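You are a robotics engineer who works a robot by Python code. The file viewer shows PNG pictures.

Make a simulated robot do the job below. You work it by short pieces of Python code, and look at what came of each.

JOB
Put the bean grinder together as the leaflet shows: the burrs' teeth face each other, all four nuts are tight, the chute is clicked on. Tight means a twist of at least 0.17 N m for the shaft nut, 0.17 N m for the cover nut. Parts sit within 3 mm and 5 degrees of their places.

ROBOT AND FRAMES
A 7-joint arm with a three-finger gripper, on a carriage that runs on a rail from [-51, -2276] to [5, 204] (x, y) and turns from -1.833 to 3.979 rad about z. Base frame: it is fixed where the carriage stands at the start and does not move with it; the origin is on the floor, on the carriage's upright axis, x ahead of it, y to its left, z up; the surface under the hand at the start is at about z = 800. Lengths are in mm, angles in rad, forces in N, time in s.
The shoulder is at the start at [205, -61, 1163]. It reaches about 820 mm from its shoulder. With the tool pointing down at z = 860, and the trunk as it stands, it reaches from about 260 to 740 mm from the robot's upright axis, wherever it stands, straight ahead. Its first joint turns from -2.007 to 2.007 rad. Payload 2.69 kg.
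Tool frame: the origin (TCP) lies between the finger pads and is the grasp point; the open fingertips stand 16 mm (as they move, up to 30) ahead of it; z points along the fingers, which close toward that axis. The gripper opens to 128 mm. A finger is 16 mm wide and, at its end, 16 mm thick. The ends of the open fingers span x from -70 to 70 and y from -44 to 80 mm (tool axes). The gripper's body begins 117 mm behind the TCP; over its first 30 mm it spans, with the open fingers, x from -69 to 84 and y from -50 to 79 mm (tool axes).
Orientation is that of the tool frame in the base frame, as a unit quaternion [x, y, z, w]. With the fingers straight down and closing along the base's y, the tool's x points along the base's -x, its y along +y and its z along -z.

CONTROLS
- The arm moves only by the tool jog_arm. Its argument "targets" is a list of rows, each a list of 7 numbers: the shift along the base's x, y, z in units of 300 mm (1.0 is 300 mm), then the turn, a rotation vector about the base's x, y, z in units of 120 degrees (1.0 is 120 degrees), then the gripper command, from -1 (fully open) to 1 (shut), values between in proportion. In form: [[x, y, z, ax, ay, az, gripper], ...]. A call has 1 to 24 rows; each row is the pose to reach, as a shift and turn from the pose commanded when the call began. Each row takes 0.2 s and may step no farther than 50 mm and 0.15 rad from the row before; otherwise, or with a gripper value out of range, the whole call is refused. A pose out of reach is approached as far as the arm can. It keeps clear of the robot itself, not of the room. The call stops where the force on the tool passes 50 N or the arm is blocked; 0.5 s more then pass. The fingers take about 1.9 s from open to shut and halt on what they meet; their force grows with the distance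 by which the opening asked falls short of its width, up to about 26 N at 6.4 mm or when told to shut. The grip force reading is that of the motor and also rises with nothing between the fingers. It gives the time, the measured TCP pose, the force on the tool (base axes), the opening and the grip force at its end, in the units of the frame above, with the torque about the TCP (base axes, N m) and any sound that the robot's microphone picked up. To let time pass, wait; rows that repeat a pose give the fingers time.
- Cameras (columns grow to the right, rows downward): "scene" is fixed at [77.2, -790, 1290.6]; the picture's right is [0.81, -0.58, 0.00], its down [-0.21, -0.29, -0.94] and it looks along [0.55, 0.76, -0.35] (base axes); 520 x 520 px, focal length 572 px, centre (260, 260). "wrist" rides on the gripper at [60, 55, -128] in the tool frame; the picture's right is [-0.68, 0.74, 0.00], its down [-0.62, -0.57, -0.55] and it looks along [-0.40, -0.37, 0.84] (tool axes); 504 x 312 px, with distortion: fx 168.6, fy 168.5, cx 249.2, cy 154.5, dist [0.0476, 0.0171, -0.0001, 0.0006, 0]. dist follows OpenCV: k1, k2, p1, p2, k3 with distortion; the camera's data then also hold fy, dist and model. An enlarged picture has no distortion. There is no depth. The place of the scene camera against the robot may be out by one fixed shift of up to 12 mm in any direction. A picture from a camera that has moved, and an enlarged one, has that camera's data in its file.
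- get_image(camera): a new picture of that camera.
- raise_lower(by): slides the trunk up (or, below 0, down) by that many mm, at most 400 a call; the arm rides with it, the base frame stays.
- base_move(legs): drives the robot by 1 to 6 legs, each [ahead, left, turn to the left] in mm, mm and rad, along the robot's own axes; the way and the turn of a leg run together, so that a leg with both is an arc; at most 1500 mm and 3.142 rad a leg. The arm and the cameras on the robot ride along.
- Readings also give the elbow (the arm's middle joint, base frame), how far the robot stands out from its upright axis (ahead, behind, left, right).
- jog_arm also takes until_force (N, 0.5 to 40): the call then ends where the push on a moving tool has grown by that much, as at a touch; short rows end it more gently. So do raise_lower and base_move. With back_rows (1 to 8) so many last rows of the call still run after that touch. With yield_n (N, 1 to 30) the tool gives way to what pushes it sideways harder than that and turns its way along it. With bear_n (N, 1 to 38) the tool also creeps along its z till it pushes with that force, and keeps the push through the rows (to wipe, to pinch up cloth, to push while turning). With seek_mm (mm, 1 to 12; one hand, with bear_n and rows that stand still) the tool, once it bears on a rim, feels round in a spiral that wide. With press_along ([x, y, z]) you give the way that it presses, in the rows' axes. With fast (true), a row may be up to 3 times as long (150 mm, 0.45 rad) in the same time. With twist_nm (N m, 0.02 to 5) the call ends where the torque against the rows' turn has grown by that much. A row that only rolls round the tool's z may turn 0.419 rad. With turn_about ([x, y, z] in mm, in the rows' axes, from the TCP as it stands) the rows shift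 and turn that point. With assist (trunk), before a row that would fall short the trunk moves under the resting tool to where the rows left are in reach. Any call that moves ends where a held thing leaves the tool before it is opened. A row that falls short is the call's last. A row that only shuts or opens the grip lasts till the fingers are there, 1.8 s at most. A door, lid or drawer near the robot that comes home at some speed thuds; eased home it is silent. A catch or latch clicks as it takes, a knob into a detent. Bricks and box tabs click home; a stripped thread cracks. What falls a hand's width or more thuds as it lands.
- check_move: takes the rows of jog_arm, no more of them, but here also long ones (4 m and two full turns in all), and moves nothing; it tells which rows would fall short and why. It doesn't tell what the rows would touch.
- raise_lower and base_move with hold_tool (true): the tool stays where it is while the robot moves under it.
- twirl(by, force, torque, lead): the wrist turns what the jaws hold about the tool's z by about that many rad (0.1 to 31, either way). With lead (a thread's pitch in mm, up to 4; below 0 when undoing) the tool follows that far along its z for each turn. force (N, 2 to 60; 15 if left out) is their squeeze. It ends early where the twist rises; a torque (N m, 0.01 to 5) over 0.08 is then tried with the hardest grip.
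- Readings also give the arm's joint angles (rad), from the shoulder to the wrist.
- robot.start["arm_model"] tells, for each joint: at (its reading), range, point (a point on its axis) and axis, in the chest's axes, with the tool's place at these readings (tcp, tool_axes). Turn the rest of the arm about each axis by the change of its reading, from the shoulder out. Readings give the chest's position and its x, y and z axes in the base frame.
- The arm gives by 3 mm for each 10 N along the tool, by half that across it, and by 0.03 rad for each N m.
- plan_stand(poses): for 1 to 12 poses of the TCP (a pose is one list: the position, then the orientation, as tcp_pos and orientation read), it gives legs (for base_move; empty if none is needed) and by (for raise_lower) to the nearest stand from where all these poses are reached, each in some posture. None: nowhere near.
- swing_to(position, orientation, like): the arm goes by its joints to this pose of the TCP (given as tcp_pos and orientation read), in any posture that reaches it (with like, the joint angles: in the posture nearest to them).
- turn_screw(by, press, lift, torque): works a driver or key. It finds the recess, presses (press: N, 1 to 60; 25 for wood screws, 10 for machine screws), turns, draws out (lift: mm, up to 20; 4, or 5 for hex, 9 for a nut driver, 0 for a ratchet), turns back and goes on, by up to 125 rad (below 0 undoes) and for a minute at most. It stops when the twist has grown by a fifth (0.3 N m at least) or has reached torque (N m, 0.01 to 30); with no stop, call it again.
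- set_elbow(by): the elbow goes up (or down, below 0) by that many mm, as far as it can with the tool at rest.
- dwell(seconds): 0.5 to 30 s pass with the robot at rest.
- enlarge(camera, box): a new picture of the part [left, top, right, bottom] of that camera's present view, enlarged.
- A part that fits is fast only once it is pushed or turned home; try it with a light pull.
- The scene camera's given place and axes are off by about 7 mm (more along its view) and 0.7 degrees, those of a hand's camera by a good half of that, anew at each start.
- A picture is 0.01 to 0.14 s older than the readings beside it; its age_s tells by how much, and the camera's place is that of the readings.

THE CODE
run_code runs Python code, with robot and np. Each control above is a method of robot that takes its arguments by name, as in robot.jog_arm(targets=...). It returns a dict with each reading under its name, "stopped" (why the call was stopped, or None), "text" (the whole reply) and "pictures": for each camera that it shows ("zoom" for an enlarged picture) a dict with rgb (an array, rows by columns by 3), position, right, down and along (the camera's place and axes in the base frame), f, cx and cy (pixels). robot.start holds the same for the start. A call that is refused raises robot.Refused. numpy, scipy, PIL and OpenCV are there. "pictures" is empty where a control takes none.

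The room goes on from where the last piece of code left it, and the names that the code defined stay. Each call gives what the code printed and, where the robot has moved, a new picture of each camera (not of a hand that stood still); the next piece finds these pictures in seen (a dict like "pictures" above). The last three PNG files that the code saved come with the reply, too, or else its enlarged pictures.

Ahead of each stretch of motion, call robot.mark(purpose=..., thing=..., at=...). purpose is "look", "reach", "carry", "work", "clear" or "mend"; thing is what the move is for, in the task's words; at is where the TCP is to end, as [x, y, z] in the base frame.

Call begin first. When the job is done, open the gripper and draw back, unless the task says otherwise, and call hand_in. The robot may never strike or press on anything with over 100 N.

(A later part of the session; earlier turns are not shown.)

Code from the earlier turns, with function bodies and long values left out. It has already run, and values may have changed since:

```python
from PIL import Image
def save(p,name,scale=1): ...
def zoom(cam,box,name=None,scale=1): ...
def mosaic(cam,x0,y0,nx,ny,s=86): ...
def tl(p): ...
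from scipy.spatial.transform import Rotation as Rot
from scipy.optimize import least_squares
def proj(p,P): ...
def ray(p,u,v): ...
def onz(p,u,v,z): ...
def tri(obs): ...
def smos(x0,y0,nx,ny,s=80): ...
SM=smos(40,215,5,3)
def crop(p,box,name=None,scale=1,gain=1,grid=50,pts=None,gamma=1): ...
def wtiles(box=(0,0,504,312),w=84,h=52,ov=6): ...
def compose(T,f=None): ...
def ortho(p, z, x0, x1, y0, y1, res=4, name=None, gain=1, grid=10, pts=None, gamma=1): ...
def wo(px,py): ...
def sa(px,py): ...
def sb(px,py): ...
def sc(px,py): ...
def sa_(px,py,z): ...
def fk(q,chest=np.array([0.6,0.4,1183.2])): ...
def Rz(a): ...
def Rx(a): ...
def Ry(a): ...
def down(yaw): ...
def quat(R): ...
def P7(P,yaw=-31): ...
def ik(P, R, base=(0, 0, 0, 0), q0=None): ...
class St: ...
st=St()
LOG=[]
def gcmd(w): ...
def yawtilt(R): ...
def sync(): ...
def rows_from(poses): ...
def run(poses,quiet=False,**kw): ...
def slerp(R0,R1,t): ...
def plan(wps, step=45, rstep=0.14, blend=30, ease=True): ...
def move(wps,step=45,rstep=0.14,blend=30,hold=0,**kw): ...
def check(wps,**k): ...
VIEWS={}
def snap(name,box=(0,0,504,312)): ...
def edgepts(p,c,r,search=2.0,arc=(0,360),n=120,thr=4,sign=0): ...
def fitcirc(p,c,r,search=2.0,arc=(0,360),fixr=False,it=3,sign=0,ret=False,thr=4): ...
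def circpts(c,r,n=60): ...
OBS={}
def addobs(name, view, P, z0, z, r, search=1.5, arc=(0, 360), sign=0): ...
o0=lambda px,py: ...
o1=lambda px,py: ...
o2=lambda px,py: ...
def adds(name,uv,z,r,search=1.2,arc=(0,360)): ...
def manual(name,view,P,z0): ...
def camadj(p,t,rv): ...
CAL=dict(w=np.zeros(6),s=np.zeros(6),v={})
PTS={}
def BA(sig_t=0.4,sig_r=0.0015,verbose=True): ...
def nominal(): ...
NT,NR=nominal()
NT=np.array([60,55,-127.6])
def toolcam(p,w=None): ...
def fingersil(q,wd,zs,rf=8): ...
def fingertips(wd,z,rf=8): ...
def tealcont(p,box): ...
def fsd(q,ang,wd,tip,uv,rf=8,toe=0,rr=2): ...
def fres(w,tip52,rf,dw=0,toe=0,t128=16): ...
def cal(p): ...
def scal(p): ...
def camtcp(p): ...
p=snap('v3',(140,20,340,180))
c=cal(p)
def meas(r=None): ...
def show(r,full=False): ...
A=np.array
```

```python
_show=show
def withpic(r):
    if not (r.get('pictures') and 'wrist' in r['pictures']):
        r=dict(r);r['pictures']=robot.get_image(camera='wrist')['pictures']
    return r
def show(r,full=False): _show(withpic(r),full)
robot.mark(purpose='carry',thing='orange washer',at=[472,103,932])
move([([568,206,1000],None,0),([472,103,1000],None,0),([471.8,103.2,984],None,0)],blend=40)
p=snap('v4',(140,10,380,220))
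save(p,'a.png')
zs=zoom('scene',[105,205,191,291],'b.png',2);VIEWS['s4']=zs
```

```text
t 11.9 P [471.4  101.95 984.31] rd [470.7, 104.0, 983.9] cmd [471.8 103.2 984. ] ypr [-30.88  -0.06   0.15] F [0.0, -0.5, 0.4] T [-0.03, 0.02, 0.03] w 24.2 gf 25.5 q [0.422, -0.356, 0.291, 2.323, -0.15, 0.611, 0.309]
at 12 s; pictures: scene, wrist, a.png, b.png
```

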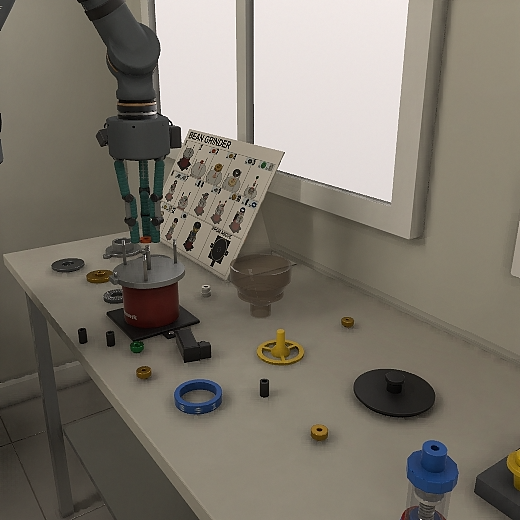

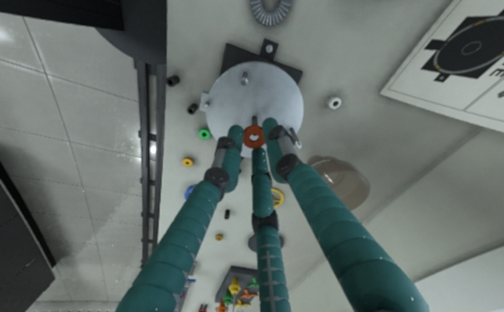

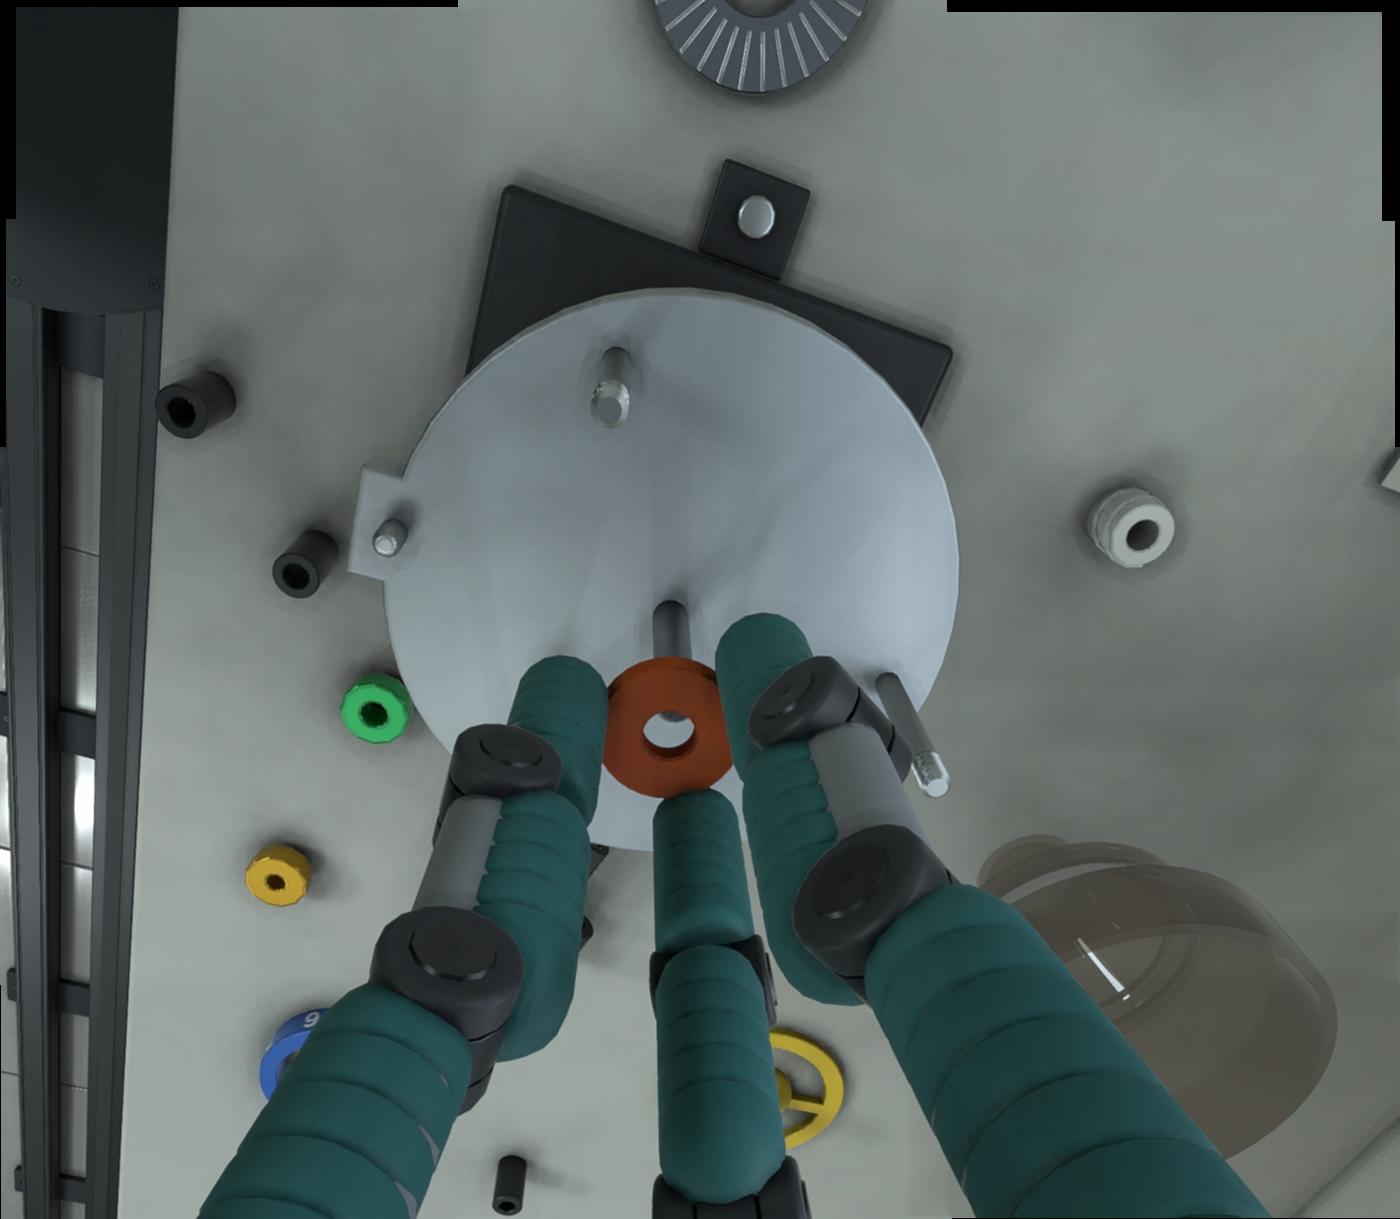

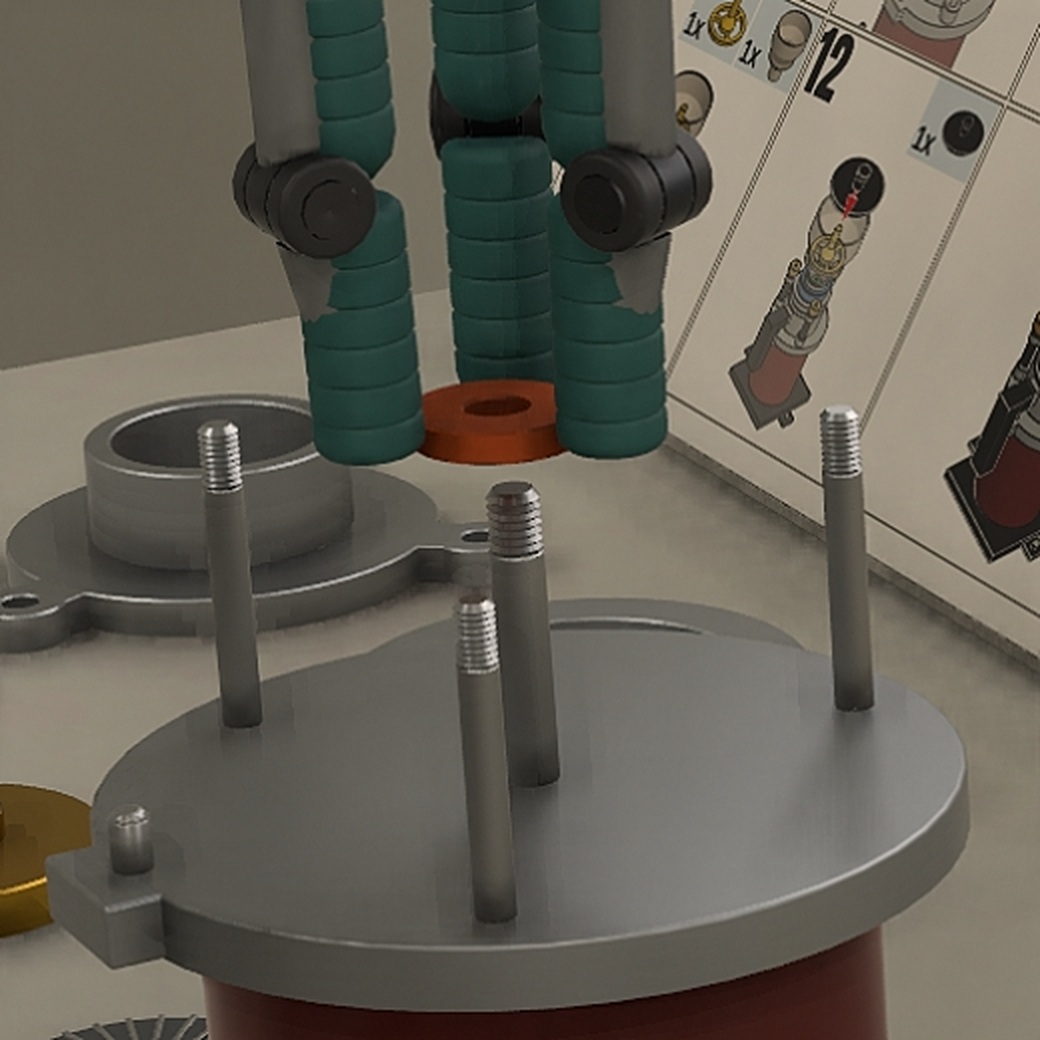

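```python
def autoobs(name,view,P,r,search=1.5,arc=(0,360),sign=0,store=True):
    c=scal(VIEWS[view]) if view[0] in 'Ss' else cal(VIEWS[view])
    o=fitcirc(c,P,r,search,arc,sign=sign);print(name,view,o)
    if o is not None and store: OBS.setdefault(name,{})[view]=proj(c,o[:3])[0]
    return o
def s2S(p,u,v): # any scene zoom pixel -> SM pixel
    return A([(u-p['cx'])/p['f']*SM['f']+SM['cx'],(v-p['cy'])/p['f']*SM['f']+SM['cy']])
autoobs('washer','v3',[568.2,206.1,805],4.6,1,(150,420))
autoobs('lower','v3',[456.3,230.5,808],12,2)
autoobs('screwB','v3',[473,180.2,807],4.5,1.5)
autoobs('earA','v3',[539.5,274.5,809],3.5,1.5)
autoobs('plate','v4',[471.6,103.1,900],62.5,2)
autoobs('screwB','v4',[473,180.2,807],4.5,1.5)
autoobs('auger','v4',[607.8,137.2,820],4.6,1.5)
autoobs('green','v4',[398.6,11,813],4.3,1.5)
autoobs('nut1','v4',[373.2,-68.9,813],3.4,1.5)
def pix(name,view,u,v): OBS.setdefault(name,{})[view]=A([u,v],float)
pix('studB','v4',610,410);pix('studA','v4',935.5,785);pix('pin','v4',385.5,545);pix('sp1','v4',181,411);pix('sp2','v4',295.5,575.5)
for n,(u,v) in dict(studB=(219,425),studA=(838.5,409),studC=(474,598),pin=(130,809),shafttop=(512.5,488)).items(): OBS.setdefault(n,{})['S']=s2S(zs,u/2,v/2)
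OBS['sp1']['S']=A(sb(102,205));OBS['sp2']['S']=A(sb(357,230))
manual('studC','v0',o0(315,482),800);manual('studC','v1',o1(316.5,968),805);manual('studA','v0',o0(536,359),800);manual('studA','v1',o1(532,850),805)
manual('sp1','v1',o1(81,808),805);manual('sp2','v1',o1(153,884),805)
BA()
c=cal(VIEWS['v4']);sc4=scal(zs)
o=fitcirc(c,[471.4,102,958],4.6,1.2,(180,400));o2=fitcirc(c,[471.4,102,958],13,1.2);print(o,o2)
uvw=proj(c,o[:3])[0]
print(tri([(c,*uvw),(sc4,497.5/2,405.5/2)]),camtcp(VIEWS['v4'])[0])
```

```text
washer v3 [568.2  206.11 805.     4.57   0.   120.  ]
lower v3 [455.87 230.01 808.    12.59   0.    56.  ]
screwB v3 [473.1  179.91 807.     4.75   0.12 120.  ]
earA v3 [539.81 274.74 809.     3.46   0.04 120.  ]
plate v4 [471.91 102.18 900.    63.78   0.25  87.  ]
screwB v4 [473.86 178.92 807.     4.68   0.07 120.  ]
auger v4 [608.59 135.98 820.     4.56   0.04 120.  ]
green v4 [399.48   9.64 813.     4.42   0.1  120.  ]
nut1 v4 [374.18 -70.05 813.     3.42   0.1  120.  ]
cost 28.10497653929461 w [-4.66  0.92 -1.7  -0.4  -7.11 -0.87] [0.31 0.34 0.46 1.79 1.42 0.73] s [-7.87 10.74  5.37  0.27  6.25 -0.03] b [ 0.64  0.66 -0.04]
v0 [ 0.05 -0.03  0.07 -0.42 -0.56 -0.28]
v1 [-0.51 -0.04 -0.15  0.69  0.91 -0.73]
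v2 [ 0.16  0.5  -0.08 -1.03  0.89 -0.17]
v3 [-0.14 -0.03  1.18 -0.28 -0.5   0.23]
v4 [ 0.35 -0.5  -0.55  1.82 -0.97 -0.32]
washer [567.94 205.99 805.11] [0.49 0.63 1.13] {'v0': 0.3, 'v1': 0.8, 'v2': 1.0, 'v3': 0.3}
lower [456.69 229.94 808.53] [0.51 0.58 1.06] {'v1': 0.1, 'v2': 0.8, 'S': 1.2, 'v3': 0.4}
earA [539.78 274.1  809.66] [0.45 0.54 1.99] {'v1': 0.2, 'v2': 0.5, 'v3': 0.3}
earB [627.72 300.15 810.72] [0.78 0.75 1.83] {'v0': 0.0, 'v1': 0.0}
screwB [473.5  179.91 807.17] [0.48 0.65 1.03] {'v1': 0.3, 'v2': 0.6, 'v3': 0.3, 'v4': 0.3}
green [399.16  10.9  813.49] [0.57 0.82 1.19] {'v0': 0.4, 'v1': 0.3, 'S': 0.6, 'v4': 0.2}
nut1 [373.87 -68.76 813.49] [0.63 0.96 1.27] {'v0': 0.1, 'v1': 0.1, 'S': 0.1, 'v4': 0.1}
nut2 [ 746.22 -127.6   813.37] [0.95 1.12 1.37] {'v0': 0.1, 'v1': 0.2, 'S': 0.2}
sp3 [ 494.66 -215.25  824.49] [0.72 1.26 1.44] {'v0': 0.0, 'v1': 0.1, 'S': 0.1}
auger [607.93 137.02 820.54] [0.59 0.69 1.16] {'v0': 0.1, 'v1': 0.3, 'S': 0.4, 'v4': 0.2}
plate [471.81 103.04 899.81] [0.44 0.64 0.98] {'v0': 0.4, 'v1': 0.2, 'S': 0.5, 'v4': 0.3}
guard [ 587.71 -134.05  804.95] [0.73 1.09 1.35] {'v0': 0.1, 'v1': 0.1, 'S': 0.2}
shafttop [471.9  103.04 945.76] [0.45 0.64 0.93] {'v0': 0.4, 'v1': 0.4, 'S': 0.2}
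leafcorner [676.27 168.59 805.26] [0.76 0.73 1.32] {'v0': 0.6, 'v1': 0.3, 'S': 2.1}
studB [446.74 149.09 947.85] [0.42 0.57 0.93] {'v4': 0.1, 'S': 0.9}
studA [524.81 101.88 947.98] [0.46 0.63 0.89] {'v4': 0.8, 'S': 0.2, 'v0': 1.8, 'v1': 0.6}
pin [410.05 103.97 909.51] [0.47 0.65 0.98] {'v4': 0.0, 'S': 0.0}
sp1 [337.07  93.37 824.02] [0.6  0.72 1.15] {'v4': 0.2, 'S': 0.7, 'v1': 0.6}
sp2 [371.78  56.05 824.16] [0.57 0.77 1.16] {'v4': 0.4, 'S': 0.6, 'v1': 0.9}
studC [444.4   57.77 947.91] [0.58 0.79 0.98] {'S': 0.9, 'v0': 1.7, 'v1': 1.2}
[470.84 101.36 958.     4.46   0.08 120.  ] [470.55 102.39 958.    13.65   0.15  83.  ]
(array([470.36, 102.08, 959.19]), [0.2815130549931932, 0.28151305499328927]) [471.4  101.95 984.31]
at 12 s; pictures: none, as the robot has not moved
```

```python
SH=A([471.9,103.0]);STUD=dict(A=A([524.8,101.9]),B=A([446.6,149.3]),C=A([444.4,57.8]));PIN=A([410.0,104.0])
def rel(d,n=1,w=None,hold=0,**kw):
    w=st.w if w is None else w
    ps=[(st.P+A(d)*(i+1)/n,st.R,w) for i in range(n)];return run(ps+[ps[-1]]*hold,**kw)
rel([1.5,0.9,-6],2)
def look(box=(105,205,191,291),wbox=(212,105,296,157)):
    s=scal(zoom('scene',list(box)));w=zoom('wrist',list(wbox));return s,cal(w)
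s,w=look()
P,_=meas()
o=fitcirc(w,[P[0],P[1],P[2]-25.3],4.5,1.5,(180,400));print(o)
pts=np.vstack([circpts([*SH,P[2]-25.3],4.55,24),circpts([*SH,P[2]-25.3],13,40),circpts([*SH,946],3,16)])
a=crop(s,[170,150,350,300],None,5,1.3,pts=proj(s,pts));b=crop(w,[150,60,370,260],None,3.75,1.3,pts=proj(w,pts))
def side(*ims,name='a.png'):
    im=Image.new('RGB',(sum(i.width for i in ims),max(i.height for i in ims)));x=0
    for i in ims: im.paste(i,(x,0));x+=i.width
    im.save(name)
side(a,b)
```

```text
t 12.7 P [473.34 103.69 977.44] rd [474.4, 104.0, 976.8] cmd [473.3 104.1 978. ] ypr [-30.94  -0.07   0.14] F [-0.6, 0.0, -0.1] T [0.02, 0.05, 0.0] w 24.2 gf 25.8 q [0.421, -0.354, 0.318, 2.32, -0.141, 0.583, 0.316]
[472.68 103.64 952.14   4.47   0.07 120.  ]
at 13 s; pictures: scene, wrist, a.png
```

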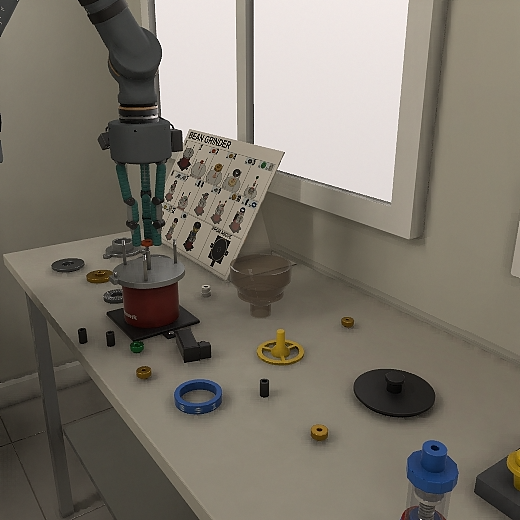

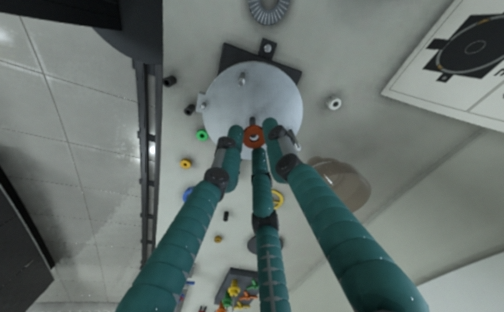

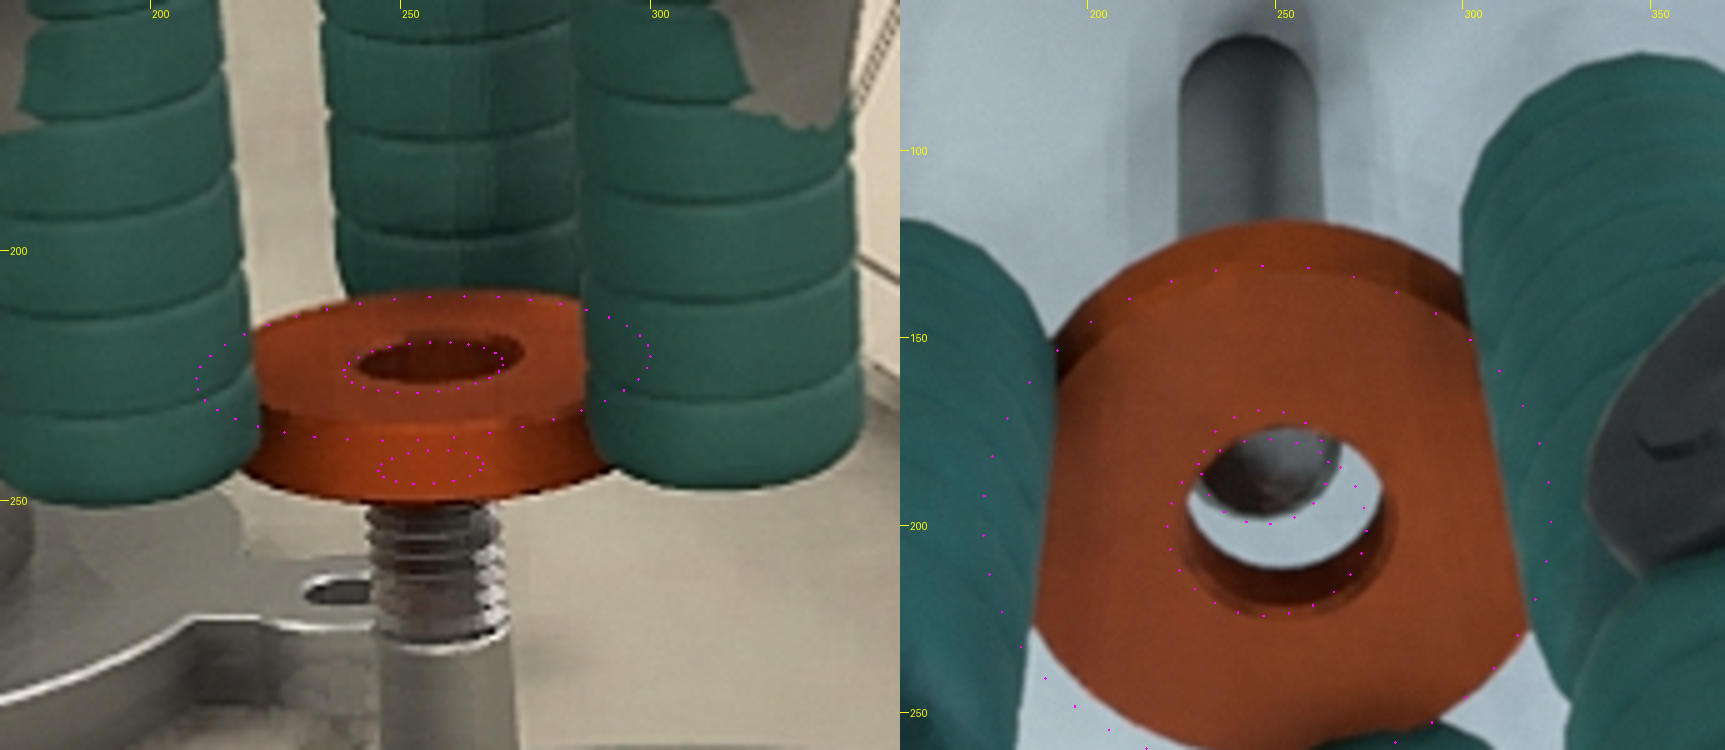

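```python
P0=st.P+A([-0.9,-0.6,0])
zs_=[977.5,976,974,972,970,966,960,954,948,942,937,934,932,931,930]
r=run([(A([P0[0],P0[1],z]),st.R,0) for z in zs_],until_force=5)
```

```text
t 14.0 P [471.91 101.99 975.18] rd [472.5, 103.5, 974.9] cmd [472.5 103.5 974.9] ypr [-30.99  -0.13   0.2 ] F [0.1, 0.2, 0.7] T [0.04, 0.01, 0.02] w 24.2 gf 25.9 q [0.422, -0.354, 0.323, 2.328, -0.136, 0.567, 0.316]
    stopped in row 4: the force on the tool changed by as much as was asked; the commanded pose now lies on the row's line, as far along as the tool got
at 14 s; pictures: scene, wrist
```

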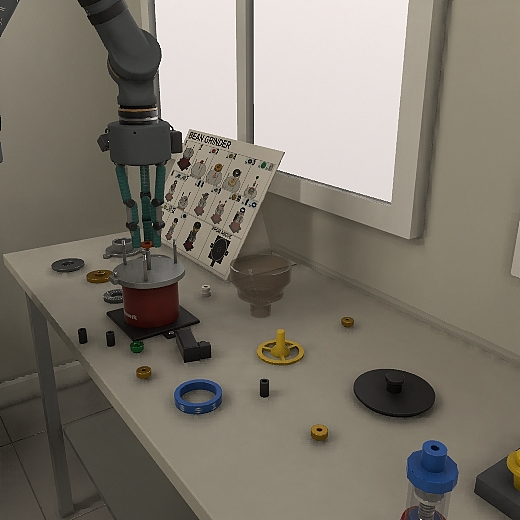

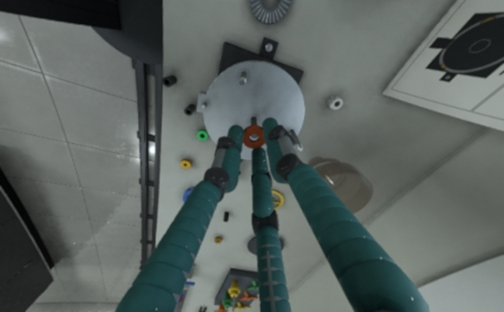

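```python
s,w=look()
P,_=meas()
pts=np.vstack([circpts([*SH,P[2]-25.3],4.55,24),circpts([*SH,P[2]-25.3],13,40),circpts([*SH,946],3,16)])
a=crop(s,[170,150,350,300],None,5,1.3,pts=proj(s,pts));b=crop(w,[190,130,310,250],None,6.25,2,pts=proj(w,pts))
side(a,b)
```

```text
at 14 s; pictures: a.png
```

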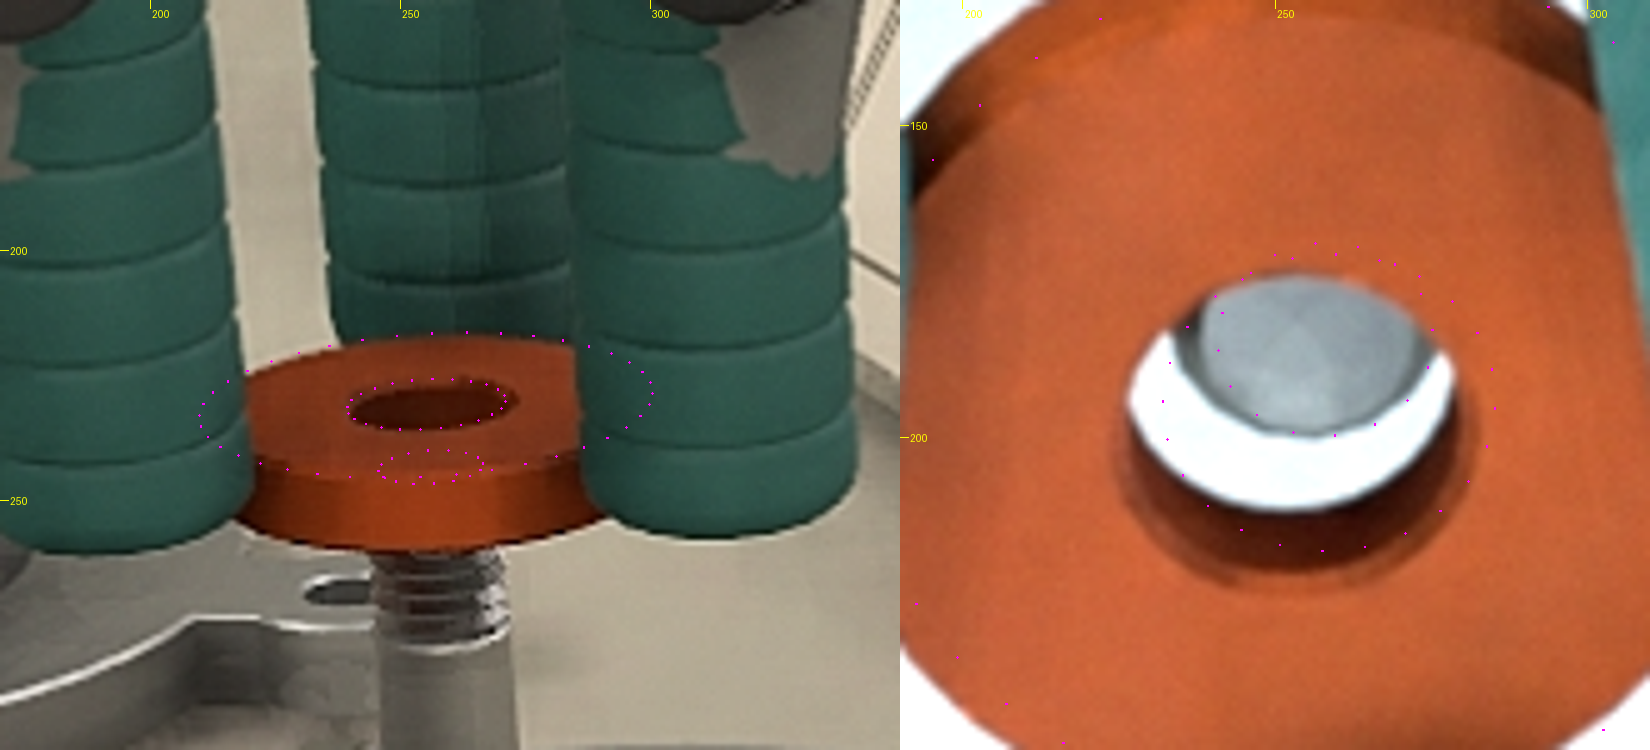

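```python
st.R=down(-31);st.P=A([472.4,103.5,975.])
P0=st.P+A([-0.1,1.0,0])
zs_=[975.2,974,972,970,966,960,954,948,942,937,934,932,931,930]
r=run([(A([P0[0],P0[1],z]),st.R,0) for z in zs_],until_force=6)
```

```text
t 17.3 P [471.91 103.3  930.04] rd [471.9, 104.0, 930.0] cmd [472.3 104.5 930. ] ypr [-30.91  -0.13   0.23] F [0.0, 0.3, 0.0] T [-0.01, -0.05, 0.01] w 24.2 gf 26.2 q [0.417, -0.351, 0.471, 2.368, -0.077, 0.347, 0.37]
at 17 s; pictures: scene, wrist
```

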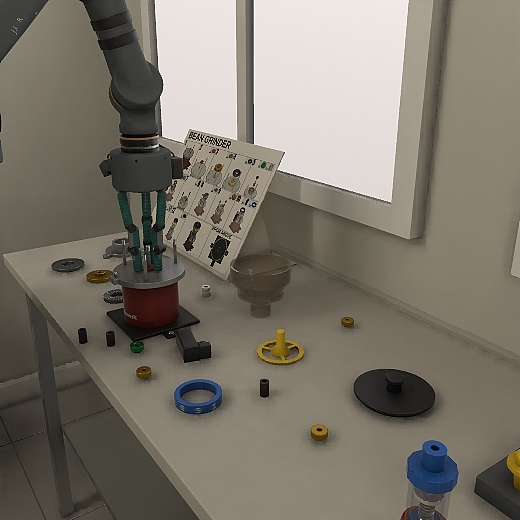

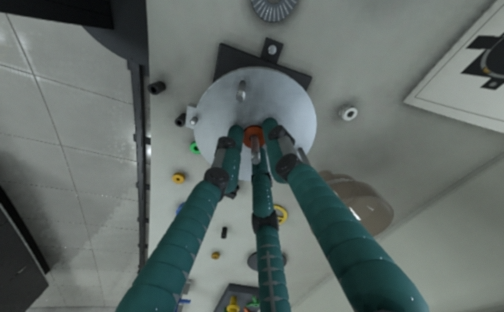

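```python
def cams(v): return CAL['cams'][v]
SC=scal(SM)
def w1(px,py): return proj(VIEWS['v1'],[*o1(px,py),805])[0]
print('carrier hole',tri([(cams('v1'),*w1(349,284)),(SC,*sa(508,406))]))
for z in (808,809,810): print(fitcirc(cams('v1'),[468.5,351,z],28,3,(230,400)),fitcirc(SC,[468.5,351,z],28,2.5,(60,280)))
print('lower',fitcirc(cams('v2'),[456.7,230,808.5],26,2),fitcirc(cams('v1'),[456.7,230,808.5],26,2))
print('chamber top',fitcirc(cams('v1'),[576,312,830],42,3),fitcirc(cams('v2'),[576,312,830],42,3),fitcirc(cams('v2'),[576,312,830],31,3))
print('ear',fitcirc(cams('v1'),[564,361,810],3.5,3))
print('cover ear',tri([(cams('v1'),*w1(651,92)),(SC,*sa(945,185))]))
print('cover ear2',onz(SC,*sa(575,237),808),'upper',onz(SC,*sa(197,324),812))
s=scal(zoom('scene',[105,225,191,311]))
pts=np.vstack([circpts([*SH,905],13,40),circpts([*SH,900],13,40)])
crop(s,[150,150,400,330],'a.png',5,1.3,pts=proj(s,pts))
```

```text
carrier hole (array([467.89, 349.36, 815.61]), [0.08057380599089553, 0.08057380599093156])
[468.11 349.89 808.    29.06   0.06 120.  ] [469.24 353.37 808.    28.53   0.08 120.  ]
[468.03 349.61 809.    29.     0.06 120.  ] [468.39 350.95 809.    28.46   0.08 120.  ]
[467.95 349.34 810.    28.95   0.06 120.  ] [467.55 348.53 810.    28.41   0.08 120.  ]
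lower [456.34 229.65 808.5   26.73   0.16 119.  ] [456.67 229.91 808.5   26.4    0.08 118.  ]
chamber top [575.76 312.06 830.    42.46   0.06 120.  ] [576.01 312.27 830.    42.24   0.03  77.  ] [576.17 311.81 830.    31.25   0.12  85.  ]
ear [565.86 360.85 810.     3.57   0.41  99.  ]
cover ear (array([618.74, 446.17, 808.36]), [0.020397779749929595, 0.020397779749915034])
cover ear2 [529.23 465.03 808.  ] upper [431.46 449.53 812.  ]
at 17 s; pictures: a.png
```

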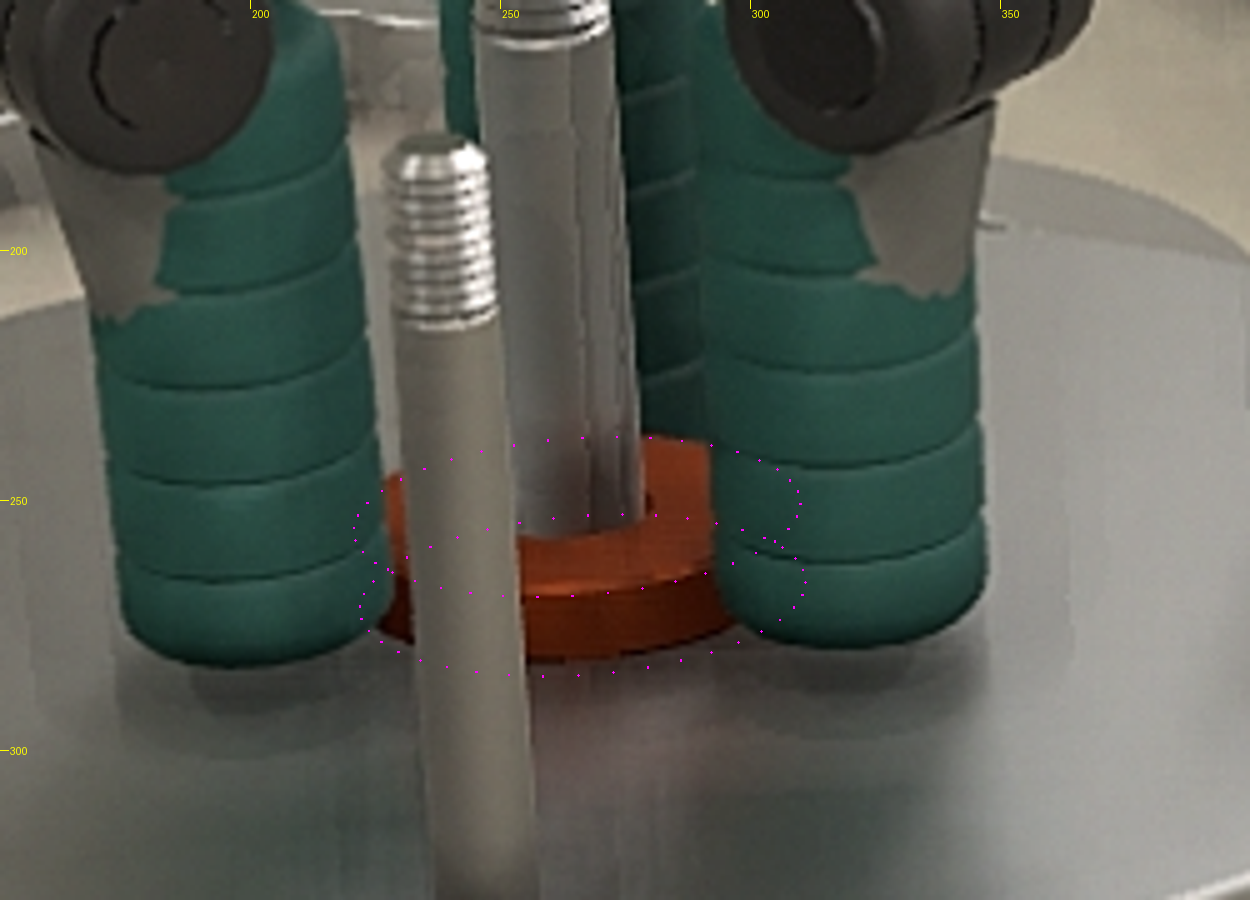

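```python
BIAS=A([0.4,1.2,0.])
def V(*a): return A(a,float)+BIAS
robot.mark(purpose='clear',thing='orange washer',at=[472,103,990])
run([(st.P+A([0,0,0.5]),st.R,38)]*2,quiet=True)
robot.mark(purpose='reach',thing='gold carrier',at=[468,350,831])
move([(V(471.9,103,1000),None,44),(V(468,260,980),None,70),(V(468,349.6,900),None,74),(V(468,349.6,838),None,74)],blend=40)
rel([0,0,-7],3)
p=snap('v5',(170,20,340,160));c=cal(p)
ortho(c,809,400,540,290,430,res=7,name='a.png',gain=1.3,grid=10)
print(fitcirc(c,[468,349.6,809],28.5,3),fitcirc(c,[468,349.6,815.6],4.5,3))
```

```text
t 20.8 P [469.39 351.43 840.72] rd [469.7, 350.6, 842.1] cmd [468.4 350.8 838. ] ypr [-31.19  -0.29   0.07] F [-0.2, 0.7, 0.9] T [-0.03, 0.02, 0.01] w 73.6 gf 0.0 q [-0.122, -0.417, 0.829, 2.236, -0.052, 0.082, 1.091]
t 21.7 P [469.77 348.37 833.54] rd [469.0, 350.4, 831.7] cmd [468.4 350.8 831. ] ypr [-31.21  -0.25   0.05] F [0.6, 0.9, -0.2] T [0.0, 0.01, -0.03] w 73.6 gf 0.0 q [-0.122, -0.415, 0.859, 2.234, -0.063, 0.051, 1.114]
[469.48 347.97 809.    28.76   0.06 107.  ] [469.25 348.58 815.6    4.67   0.1  120.  ]
at 22 s; pictures: scene, wrist, a.png
```

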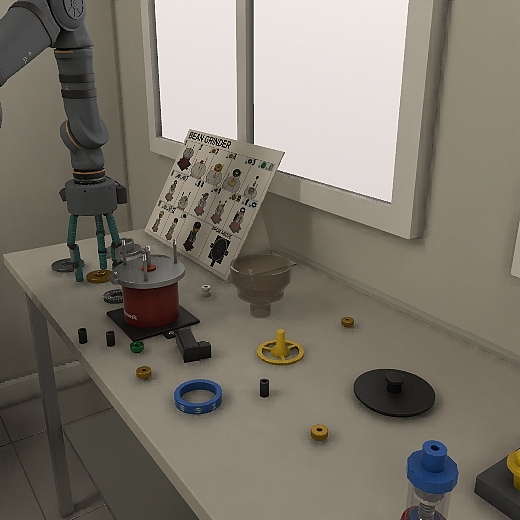

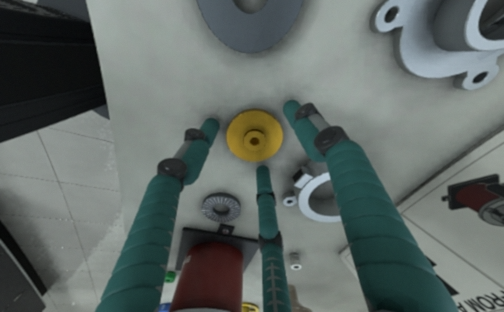

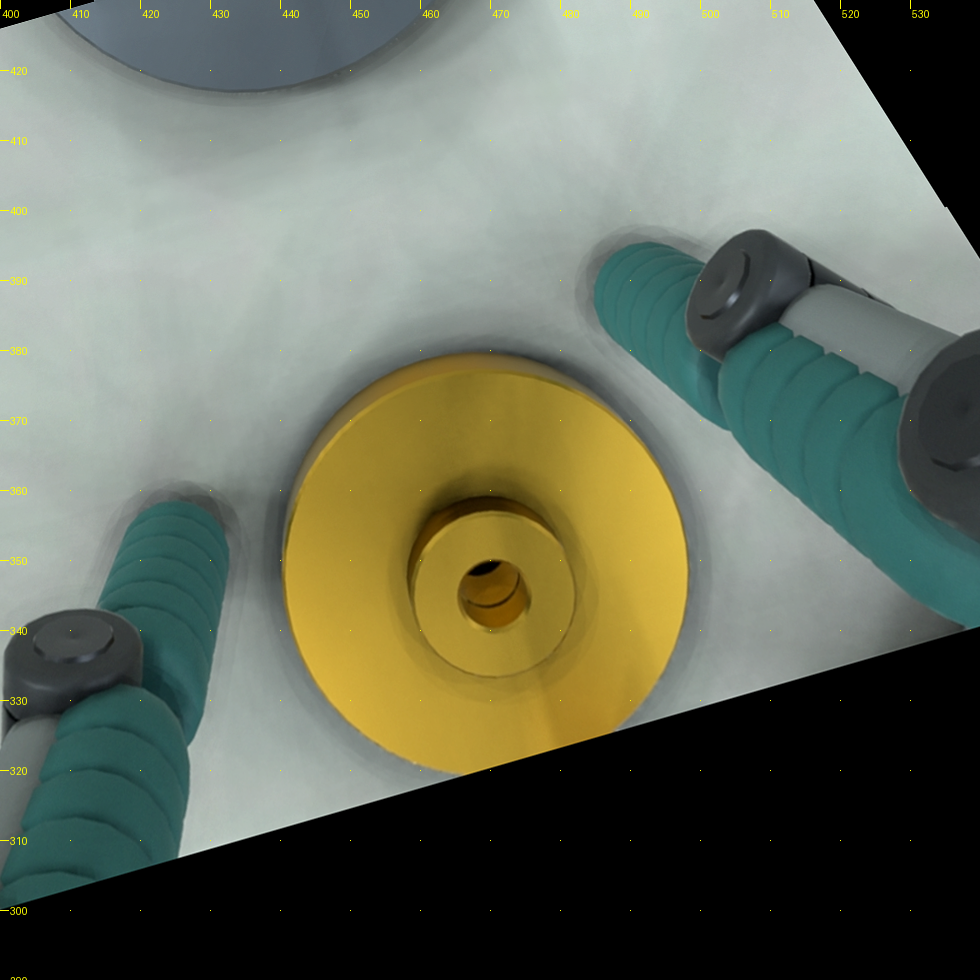

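```python
p=snap('v5',(180,0,504,240))
autoobs('lower','v5',[457.5,229,808.5],12,2);autoobs('earA','v5',[541,273,809.6],3.5,2.5)
print('upper',fitcirc(cal(p),[432,450,812],36,4,(200,340)))
ortho(cal(p),808,380,680,200,530,res=3.5,name='b.png',gain=1.3,grid=20)
run([(st.P+A([0,0,-1]),st.R,68),(st.P+A([0,0,-1]),st.R,0)])
robot.mark(purpose='carry',thing='gold carrier',at=[472,103,936])
move([(V(468,345,900),None,0),(V(470,230,1000),None,0),(V(471.9,103,1000),None,0),(V(471.9,103,982),None,0)],blend=50,hold=1)
s,w=look();P,_=meas()
zt=982-31+15.6
pts=np.vstack([circpts([*SH,zt],4.55,24),circpts([*SH,zt],11.5,40),circpts([*SH,zt-6.6],28.5,60)])
a=crop(s,[130,110,390,300],None,4,1.3,pts=proj(s,pts));b=crop(w,[130,60,390,313],None,3,1.3,pts=proj(w,pts))
side(a,b)
```

```text
lower v5 [457.66 228.   808.5   12.01   0.04 111.  ]
earA v5 [541.79 271.17 809.6    4.13   0.03 120.  ]
upper [433.98 452.1  812.    35.09   0.05  97.  ]
t 22.9 P [470.1  348.29 830.67] rd [469.9, 350.8, 830.9] cmd [468.4 350.8 830. ] ypr [-31.11  -0.24  -0.05] F [0.3, -0.5, 0.1] T [-0.03, 0.02, -0.04] w 57.2 gf 25.6 q [-0.12, -0.415, 0.866, 2.231, -0.066, 0.049, 1.117]
t 25.3 P [471.65  99.91 979.94] rd [472.8, 101.7, 979.8] cmd [472.3 104.2 982. ] ypr [-31.23  -0.12  -0.07] F [0.4, 0.3, -1.4] T [0.01, -0.03, 0.01] w 57.2 gf 25.7 q [0.384, -0.291, 0.302, 2.33, -0.15, 0.585, 0.297]
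at 25 s; pictures: scene, wrist, b.png, a.png
```

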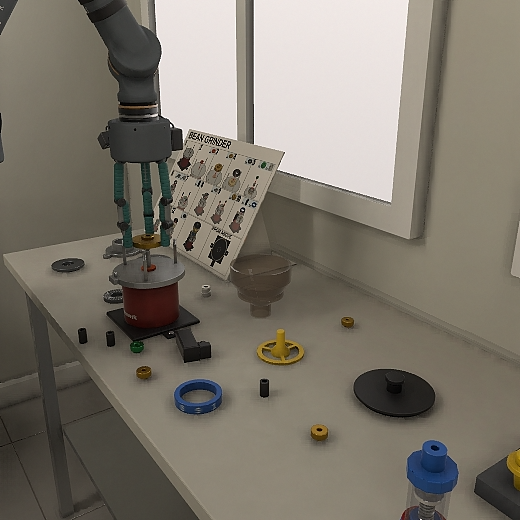

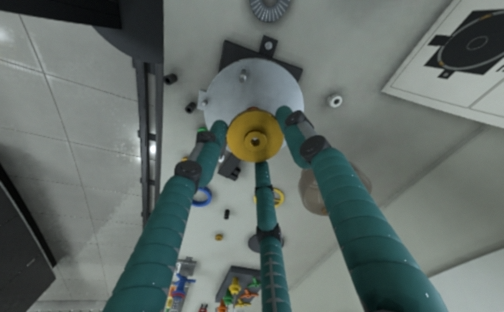

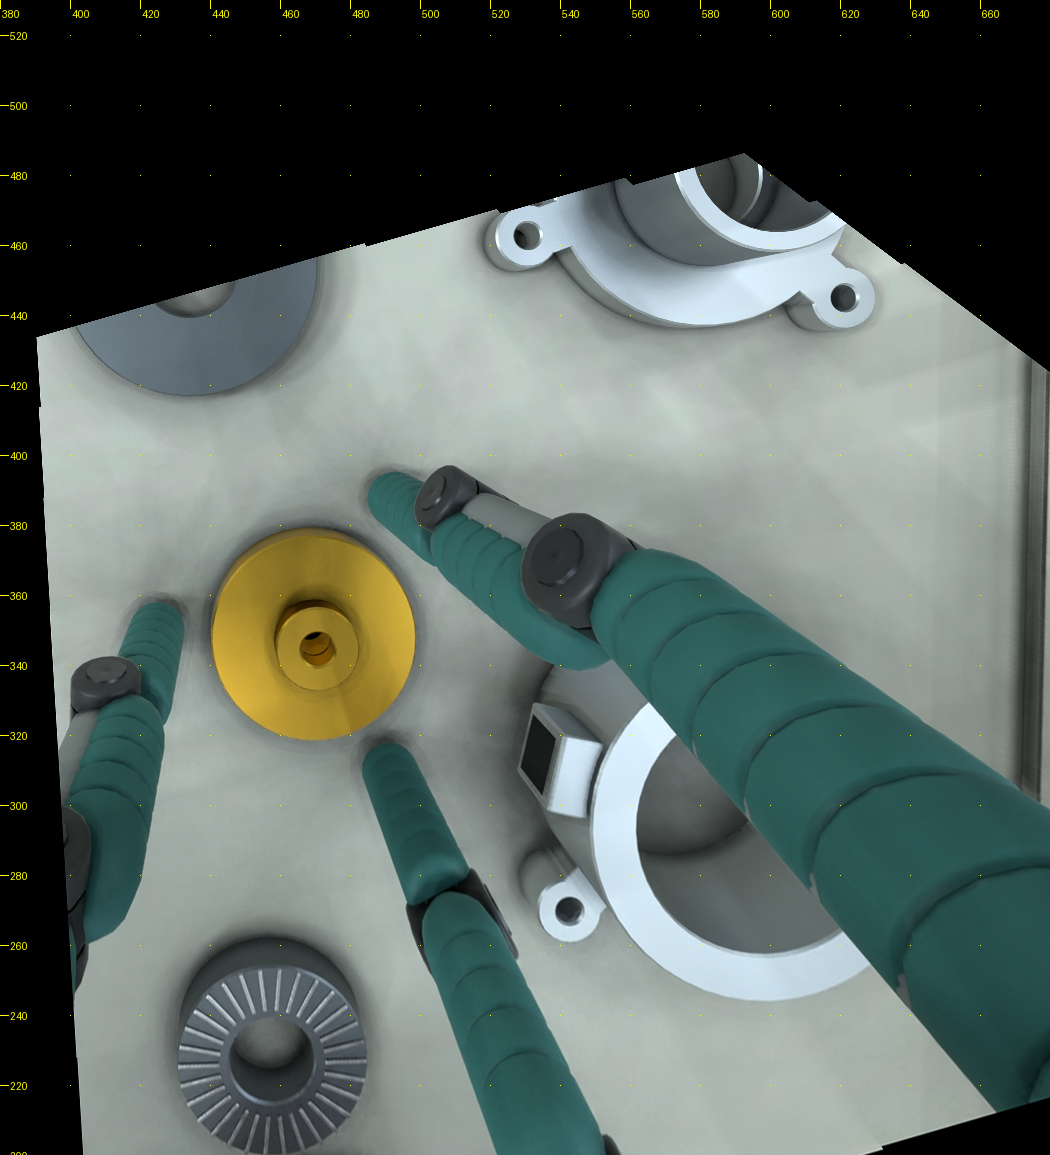

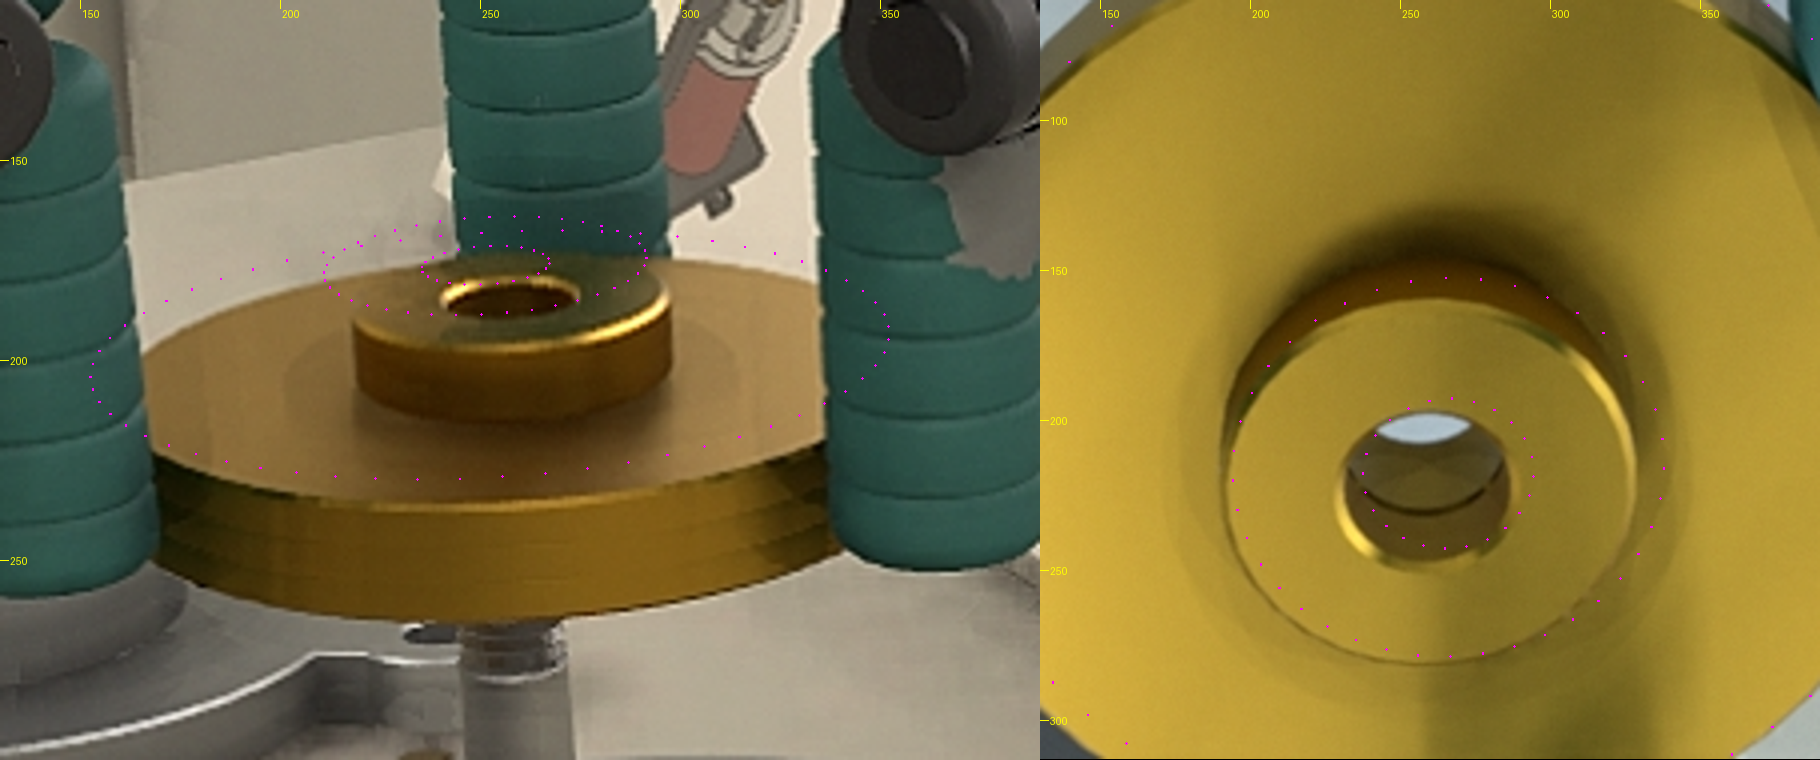

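```python
LM={'screwB':(PTS['screwB'],4.65),'plate':(PTS['plate'],62.3),'sp1':(PTS['sp1'],3.55),'sp2':(PTS['sp2'],3.55),'auger':(PTS['auger'],4.55),'nut1':(PTS['nut1'],3.4),'green':(PTS['green'],4.35),'sp3':(PTS['sp3'],3.55),'studB':(PTS['studB'],2.0),'studA':(PTS['studA'],2.0),'studC':(PTS['studC'],2.0),'pin':(PTS['pin'],2.0)}
def locate(p,names,man={},arcs={},pic='b.png',st_=1.0,sr=2.0):
    c=cal(p);ob=dict(man)
    def solve(ob):
        def res(x):
            q=camadj(c,x[:3],x[3:]/1000)
            return np.r_[np.concatenate([(proj(q,LM[k][0])[0]-uv)/0.7*1000/p['f'] for k,uv in ob.items()]),x[:3]/st_,x[3:]/sr]
        s=least_squares(res,np.zeros(6),loss='soft_l1');return camadj(c,s.x[:3],s.x[3:]/1000),s.x
    q=solve(ob)[0] if ob else c
    for it in range(2):
        for k in names:
            o=fitcirc(q,LM[k][0],LM[k][1],1.8 if it==0 else 0.8,arcs.get(k,(0,360)))
            if o is not None and abs(o[3]-LM[k][1])<0.5 and o[4]<0.2: ob[k]=proj(q,o[:3])[0]
            elif it==1: print('bad',k,o);ob.pop(k,None)
        q,x=solve(ob)
    w=CAL['w'];Rc=np.stack([q['right'],q['down'],q['along']],1)@Rot.from_rotvec(-w[3:]/1000).as_matrix()
    R=Rc@NR.T;P=q['position']-Rc@w[:3]-R@NT
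    q['P'],q['R']=P,R
    print('located TCP',P,yawtilt(R),'adj',x,{k:round(float(np.linalg.norm(proj(q,LM[k][0])[0]-uv)),1) for k,uv in ob.items()})
    if pic:
        ims=[]
        for k in list(names)+list(man):
            if LM[k][1]>20: continue
            u,v=proj(q,LM[k][0])[0];ims.append(crop(q,[u-35,v-35,u+35,v+35],None,3,1.3,grid=10,pts=proj(q,np.vstack([circpts(LM[k][0],LM[k][1],16),LM[k][0]]))))
        side(*ims,name=pic)
    return q
p=snap('v6',(160,30,350,180))
q=locate(p,['screwB','sp1','sp2','auger','nut1','plate','studB','pin'],arcs={'plate':(150,200)})
o=fitcirc(q,[q['P'][0],q['P'][1],q['P'][2]-15],11.6,1.5,(190,380));print(o)
o=fitcirc(q,[q['P'][0],q['P'][1],q['P'][2]-15],11.6,1.5);print(o)
print(tri([(q,*proj(q,o[:3])[0]),(s,130+510/4,110+301/4)]))
```

```text
bad sp2 [371.58  55.64 824.16   4.09   0.01 120.  ]
bad nut1 None
bad plate [472.77 102.51 899.81  64.32   0.04  96.  ]
located TCP [473.31 100.39 980.57] [-31.17  -0.08   0.03] adj [ 1.67  0.65 -0.53  1.88  0.38 -0.93] {'screwB': 0.4, 'sp1': 0.8, 'auger': 0.6, 'studB': 0.1, 'pin': 0.5}
[473.18 101.57 965.57  11.07   0.05 120.  ]
[473.17 101.66 965.57  11.13   0.04 120.  ]
(array([473.1 , 101.14, 964.28]), [0.33082642494503367, 0.330826424945083])
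at 25 s; pictures: b.png
```

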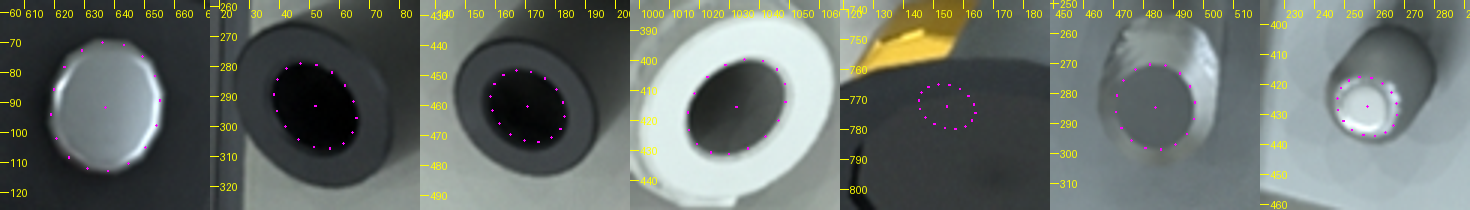

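```python
rel([-0.8,1.0,-1.5],2)
p=snap('v6',(160,30,350,180))
q=locate(p,['screwB','sp1','auger','studB','pin'],pic=None)
o=fitcirc(q,[q['P'][0],q['P'][1],q['P'][2]-16],11.1,1.5);print(o)
s=scal(zoom('scene',[105,205,191,291]));zt=o[2]
pts=np.vstack([circpts([*SH,zt],4.55,24),circpts([*SH,zt],11.1,40),circpts([*SH,zt-6.6],28.5,60)])
crop(s,[130,110,390,300],'a.png',4,1.3,pts=proj(s,pts))
```

```text
t 26.0 P [472.84 103.31 979.05] rd [473.2, 105.1, 978.4] cmd [471.5 105.2 980.5] ypr [-31.14  -0.11   0.  ] F [-0.3, 0.2, -3.5] T [-0.02, -0.01, 0.01] w 57.2 gf 25.3 q [0.379, -0.293, 0.3, 2.337, -0.148, 0.579, 0.307]
located TCP [472.22 103.39 980.3 ] [-31.15  -0.09   0.04] adj [-0.56  0.59 -1.2   0.75 -0.16 -0.03] {'screwB': 0.3, 'sp1': 0.7, 'auger': 0.3, 'studB': 0.0, 'pin': 0.5}
[472.28 104.14 964.3   11.21   0.04 120.  ]
at 26 s; pictures: scene, wrist, a.png
```

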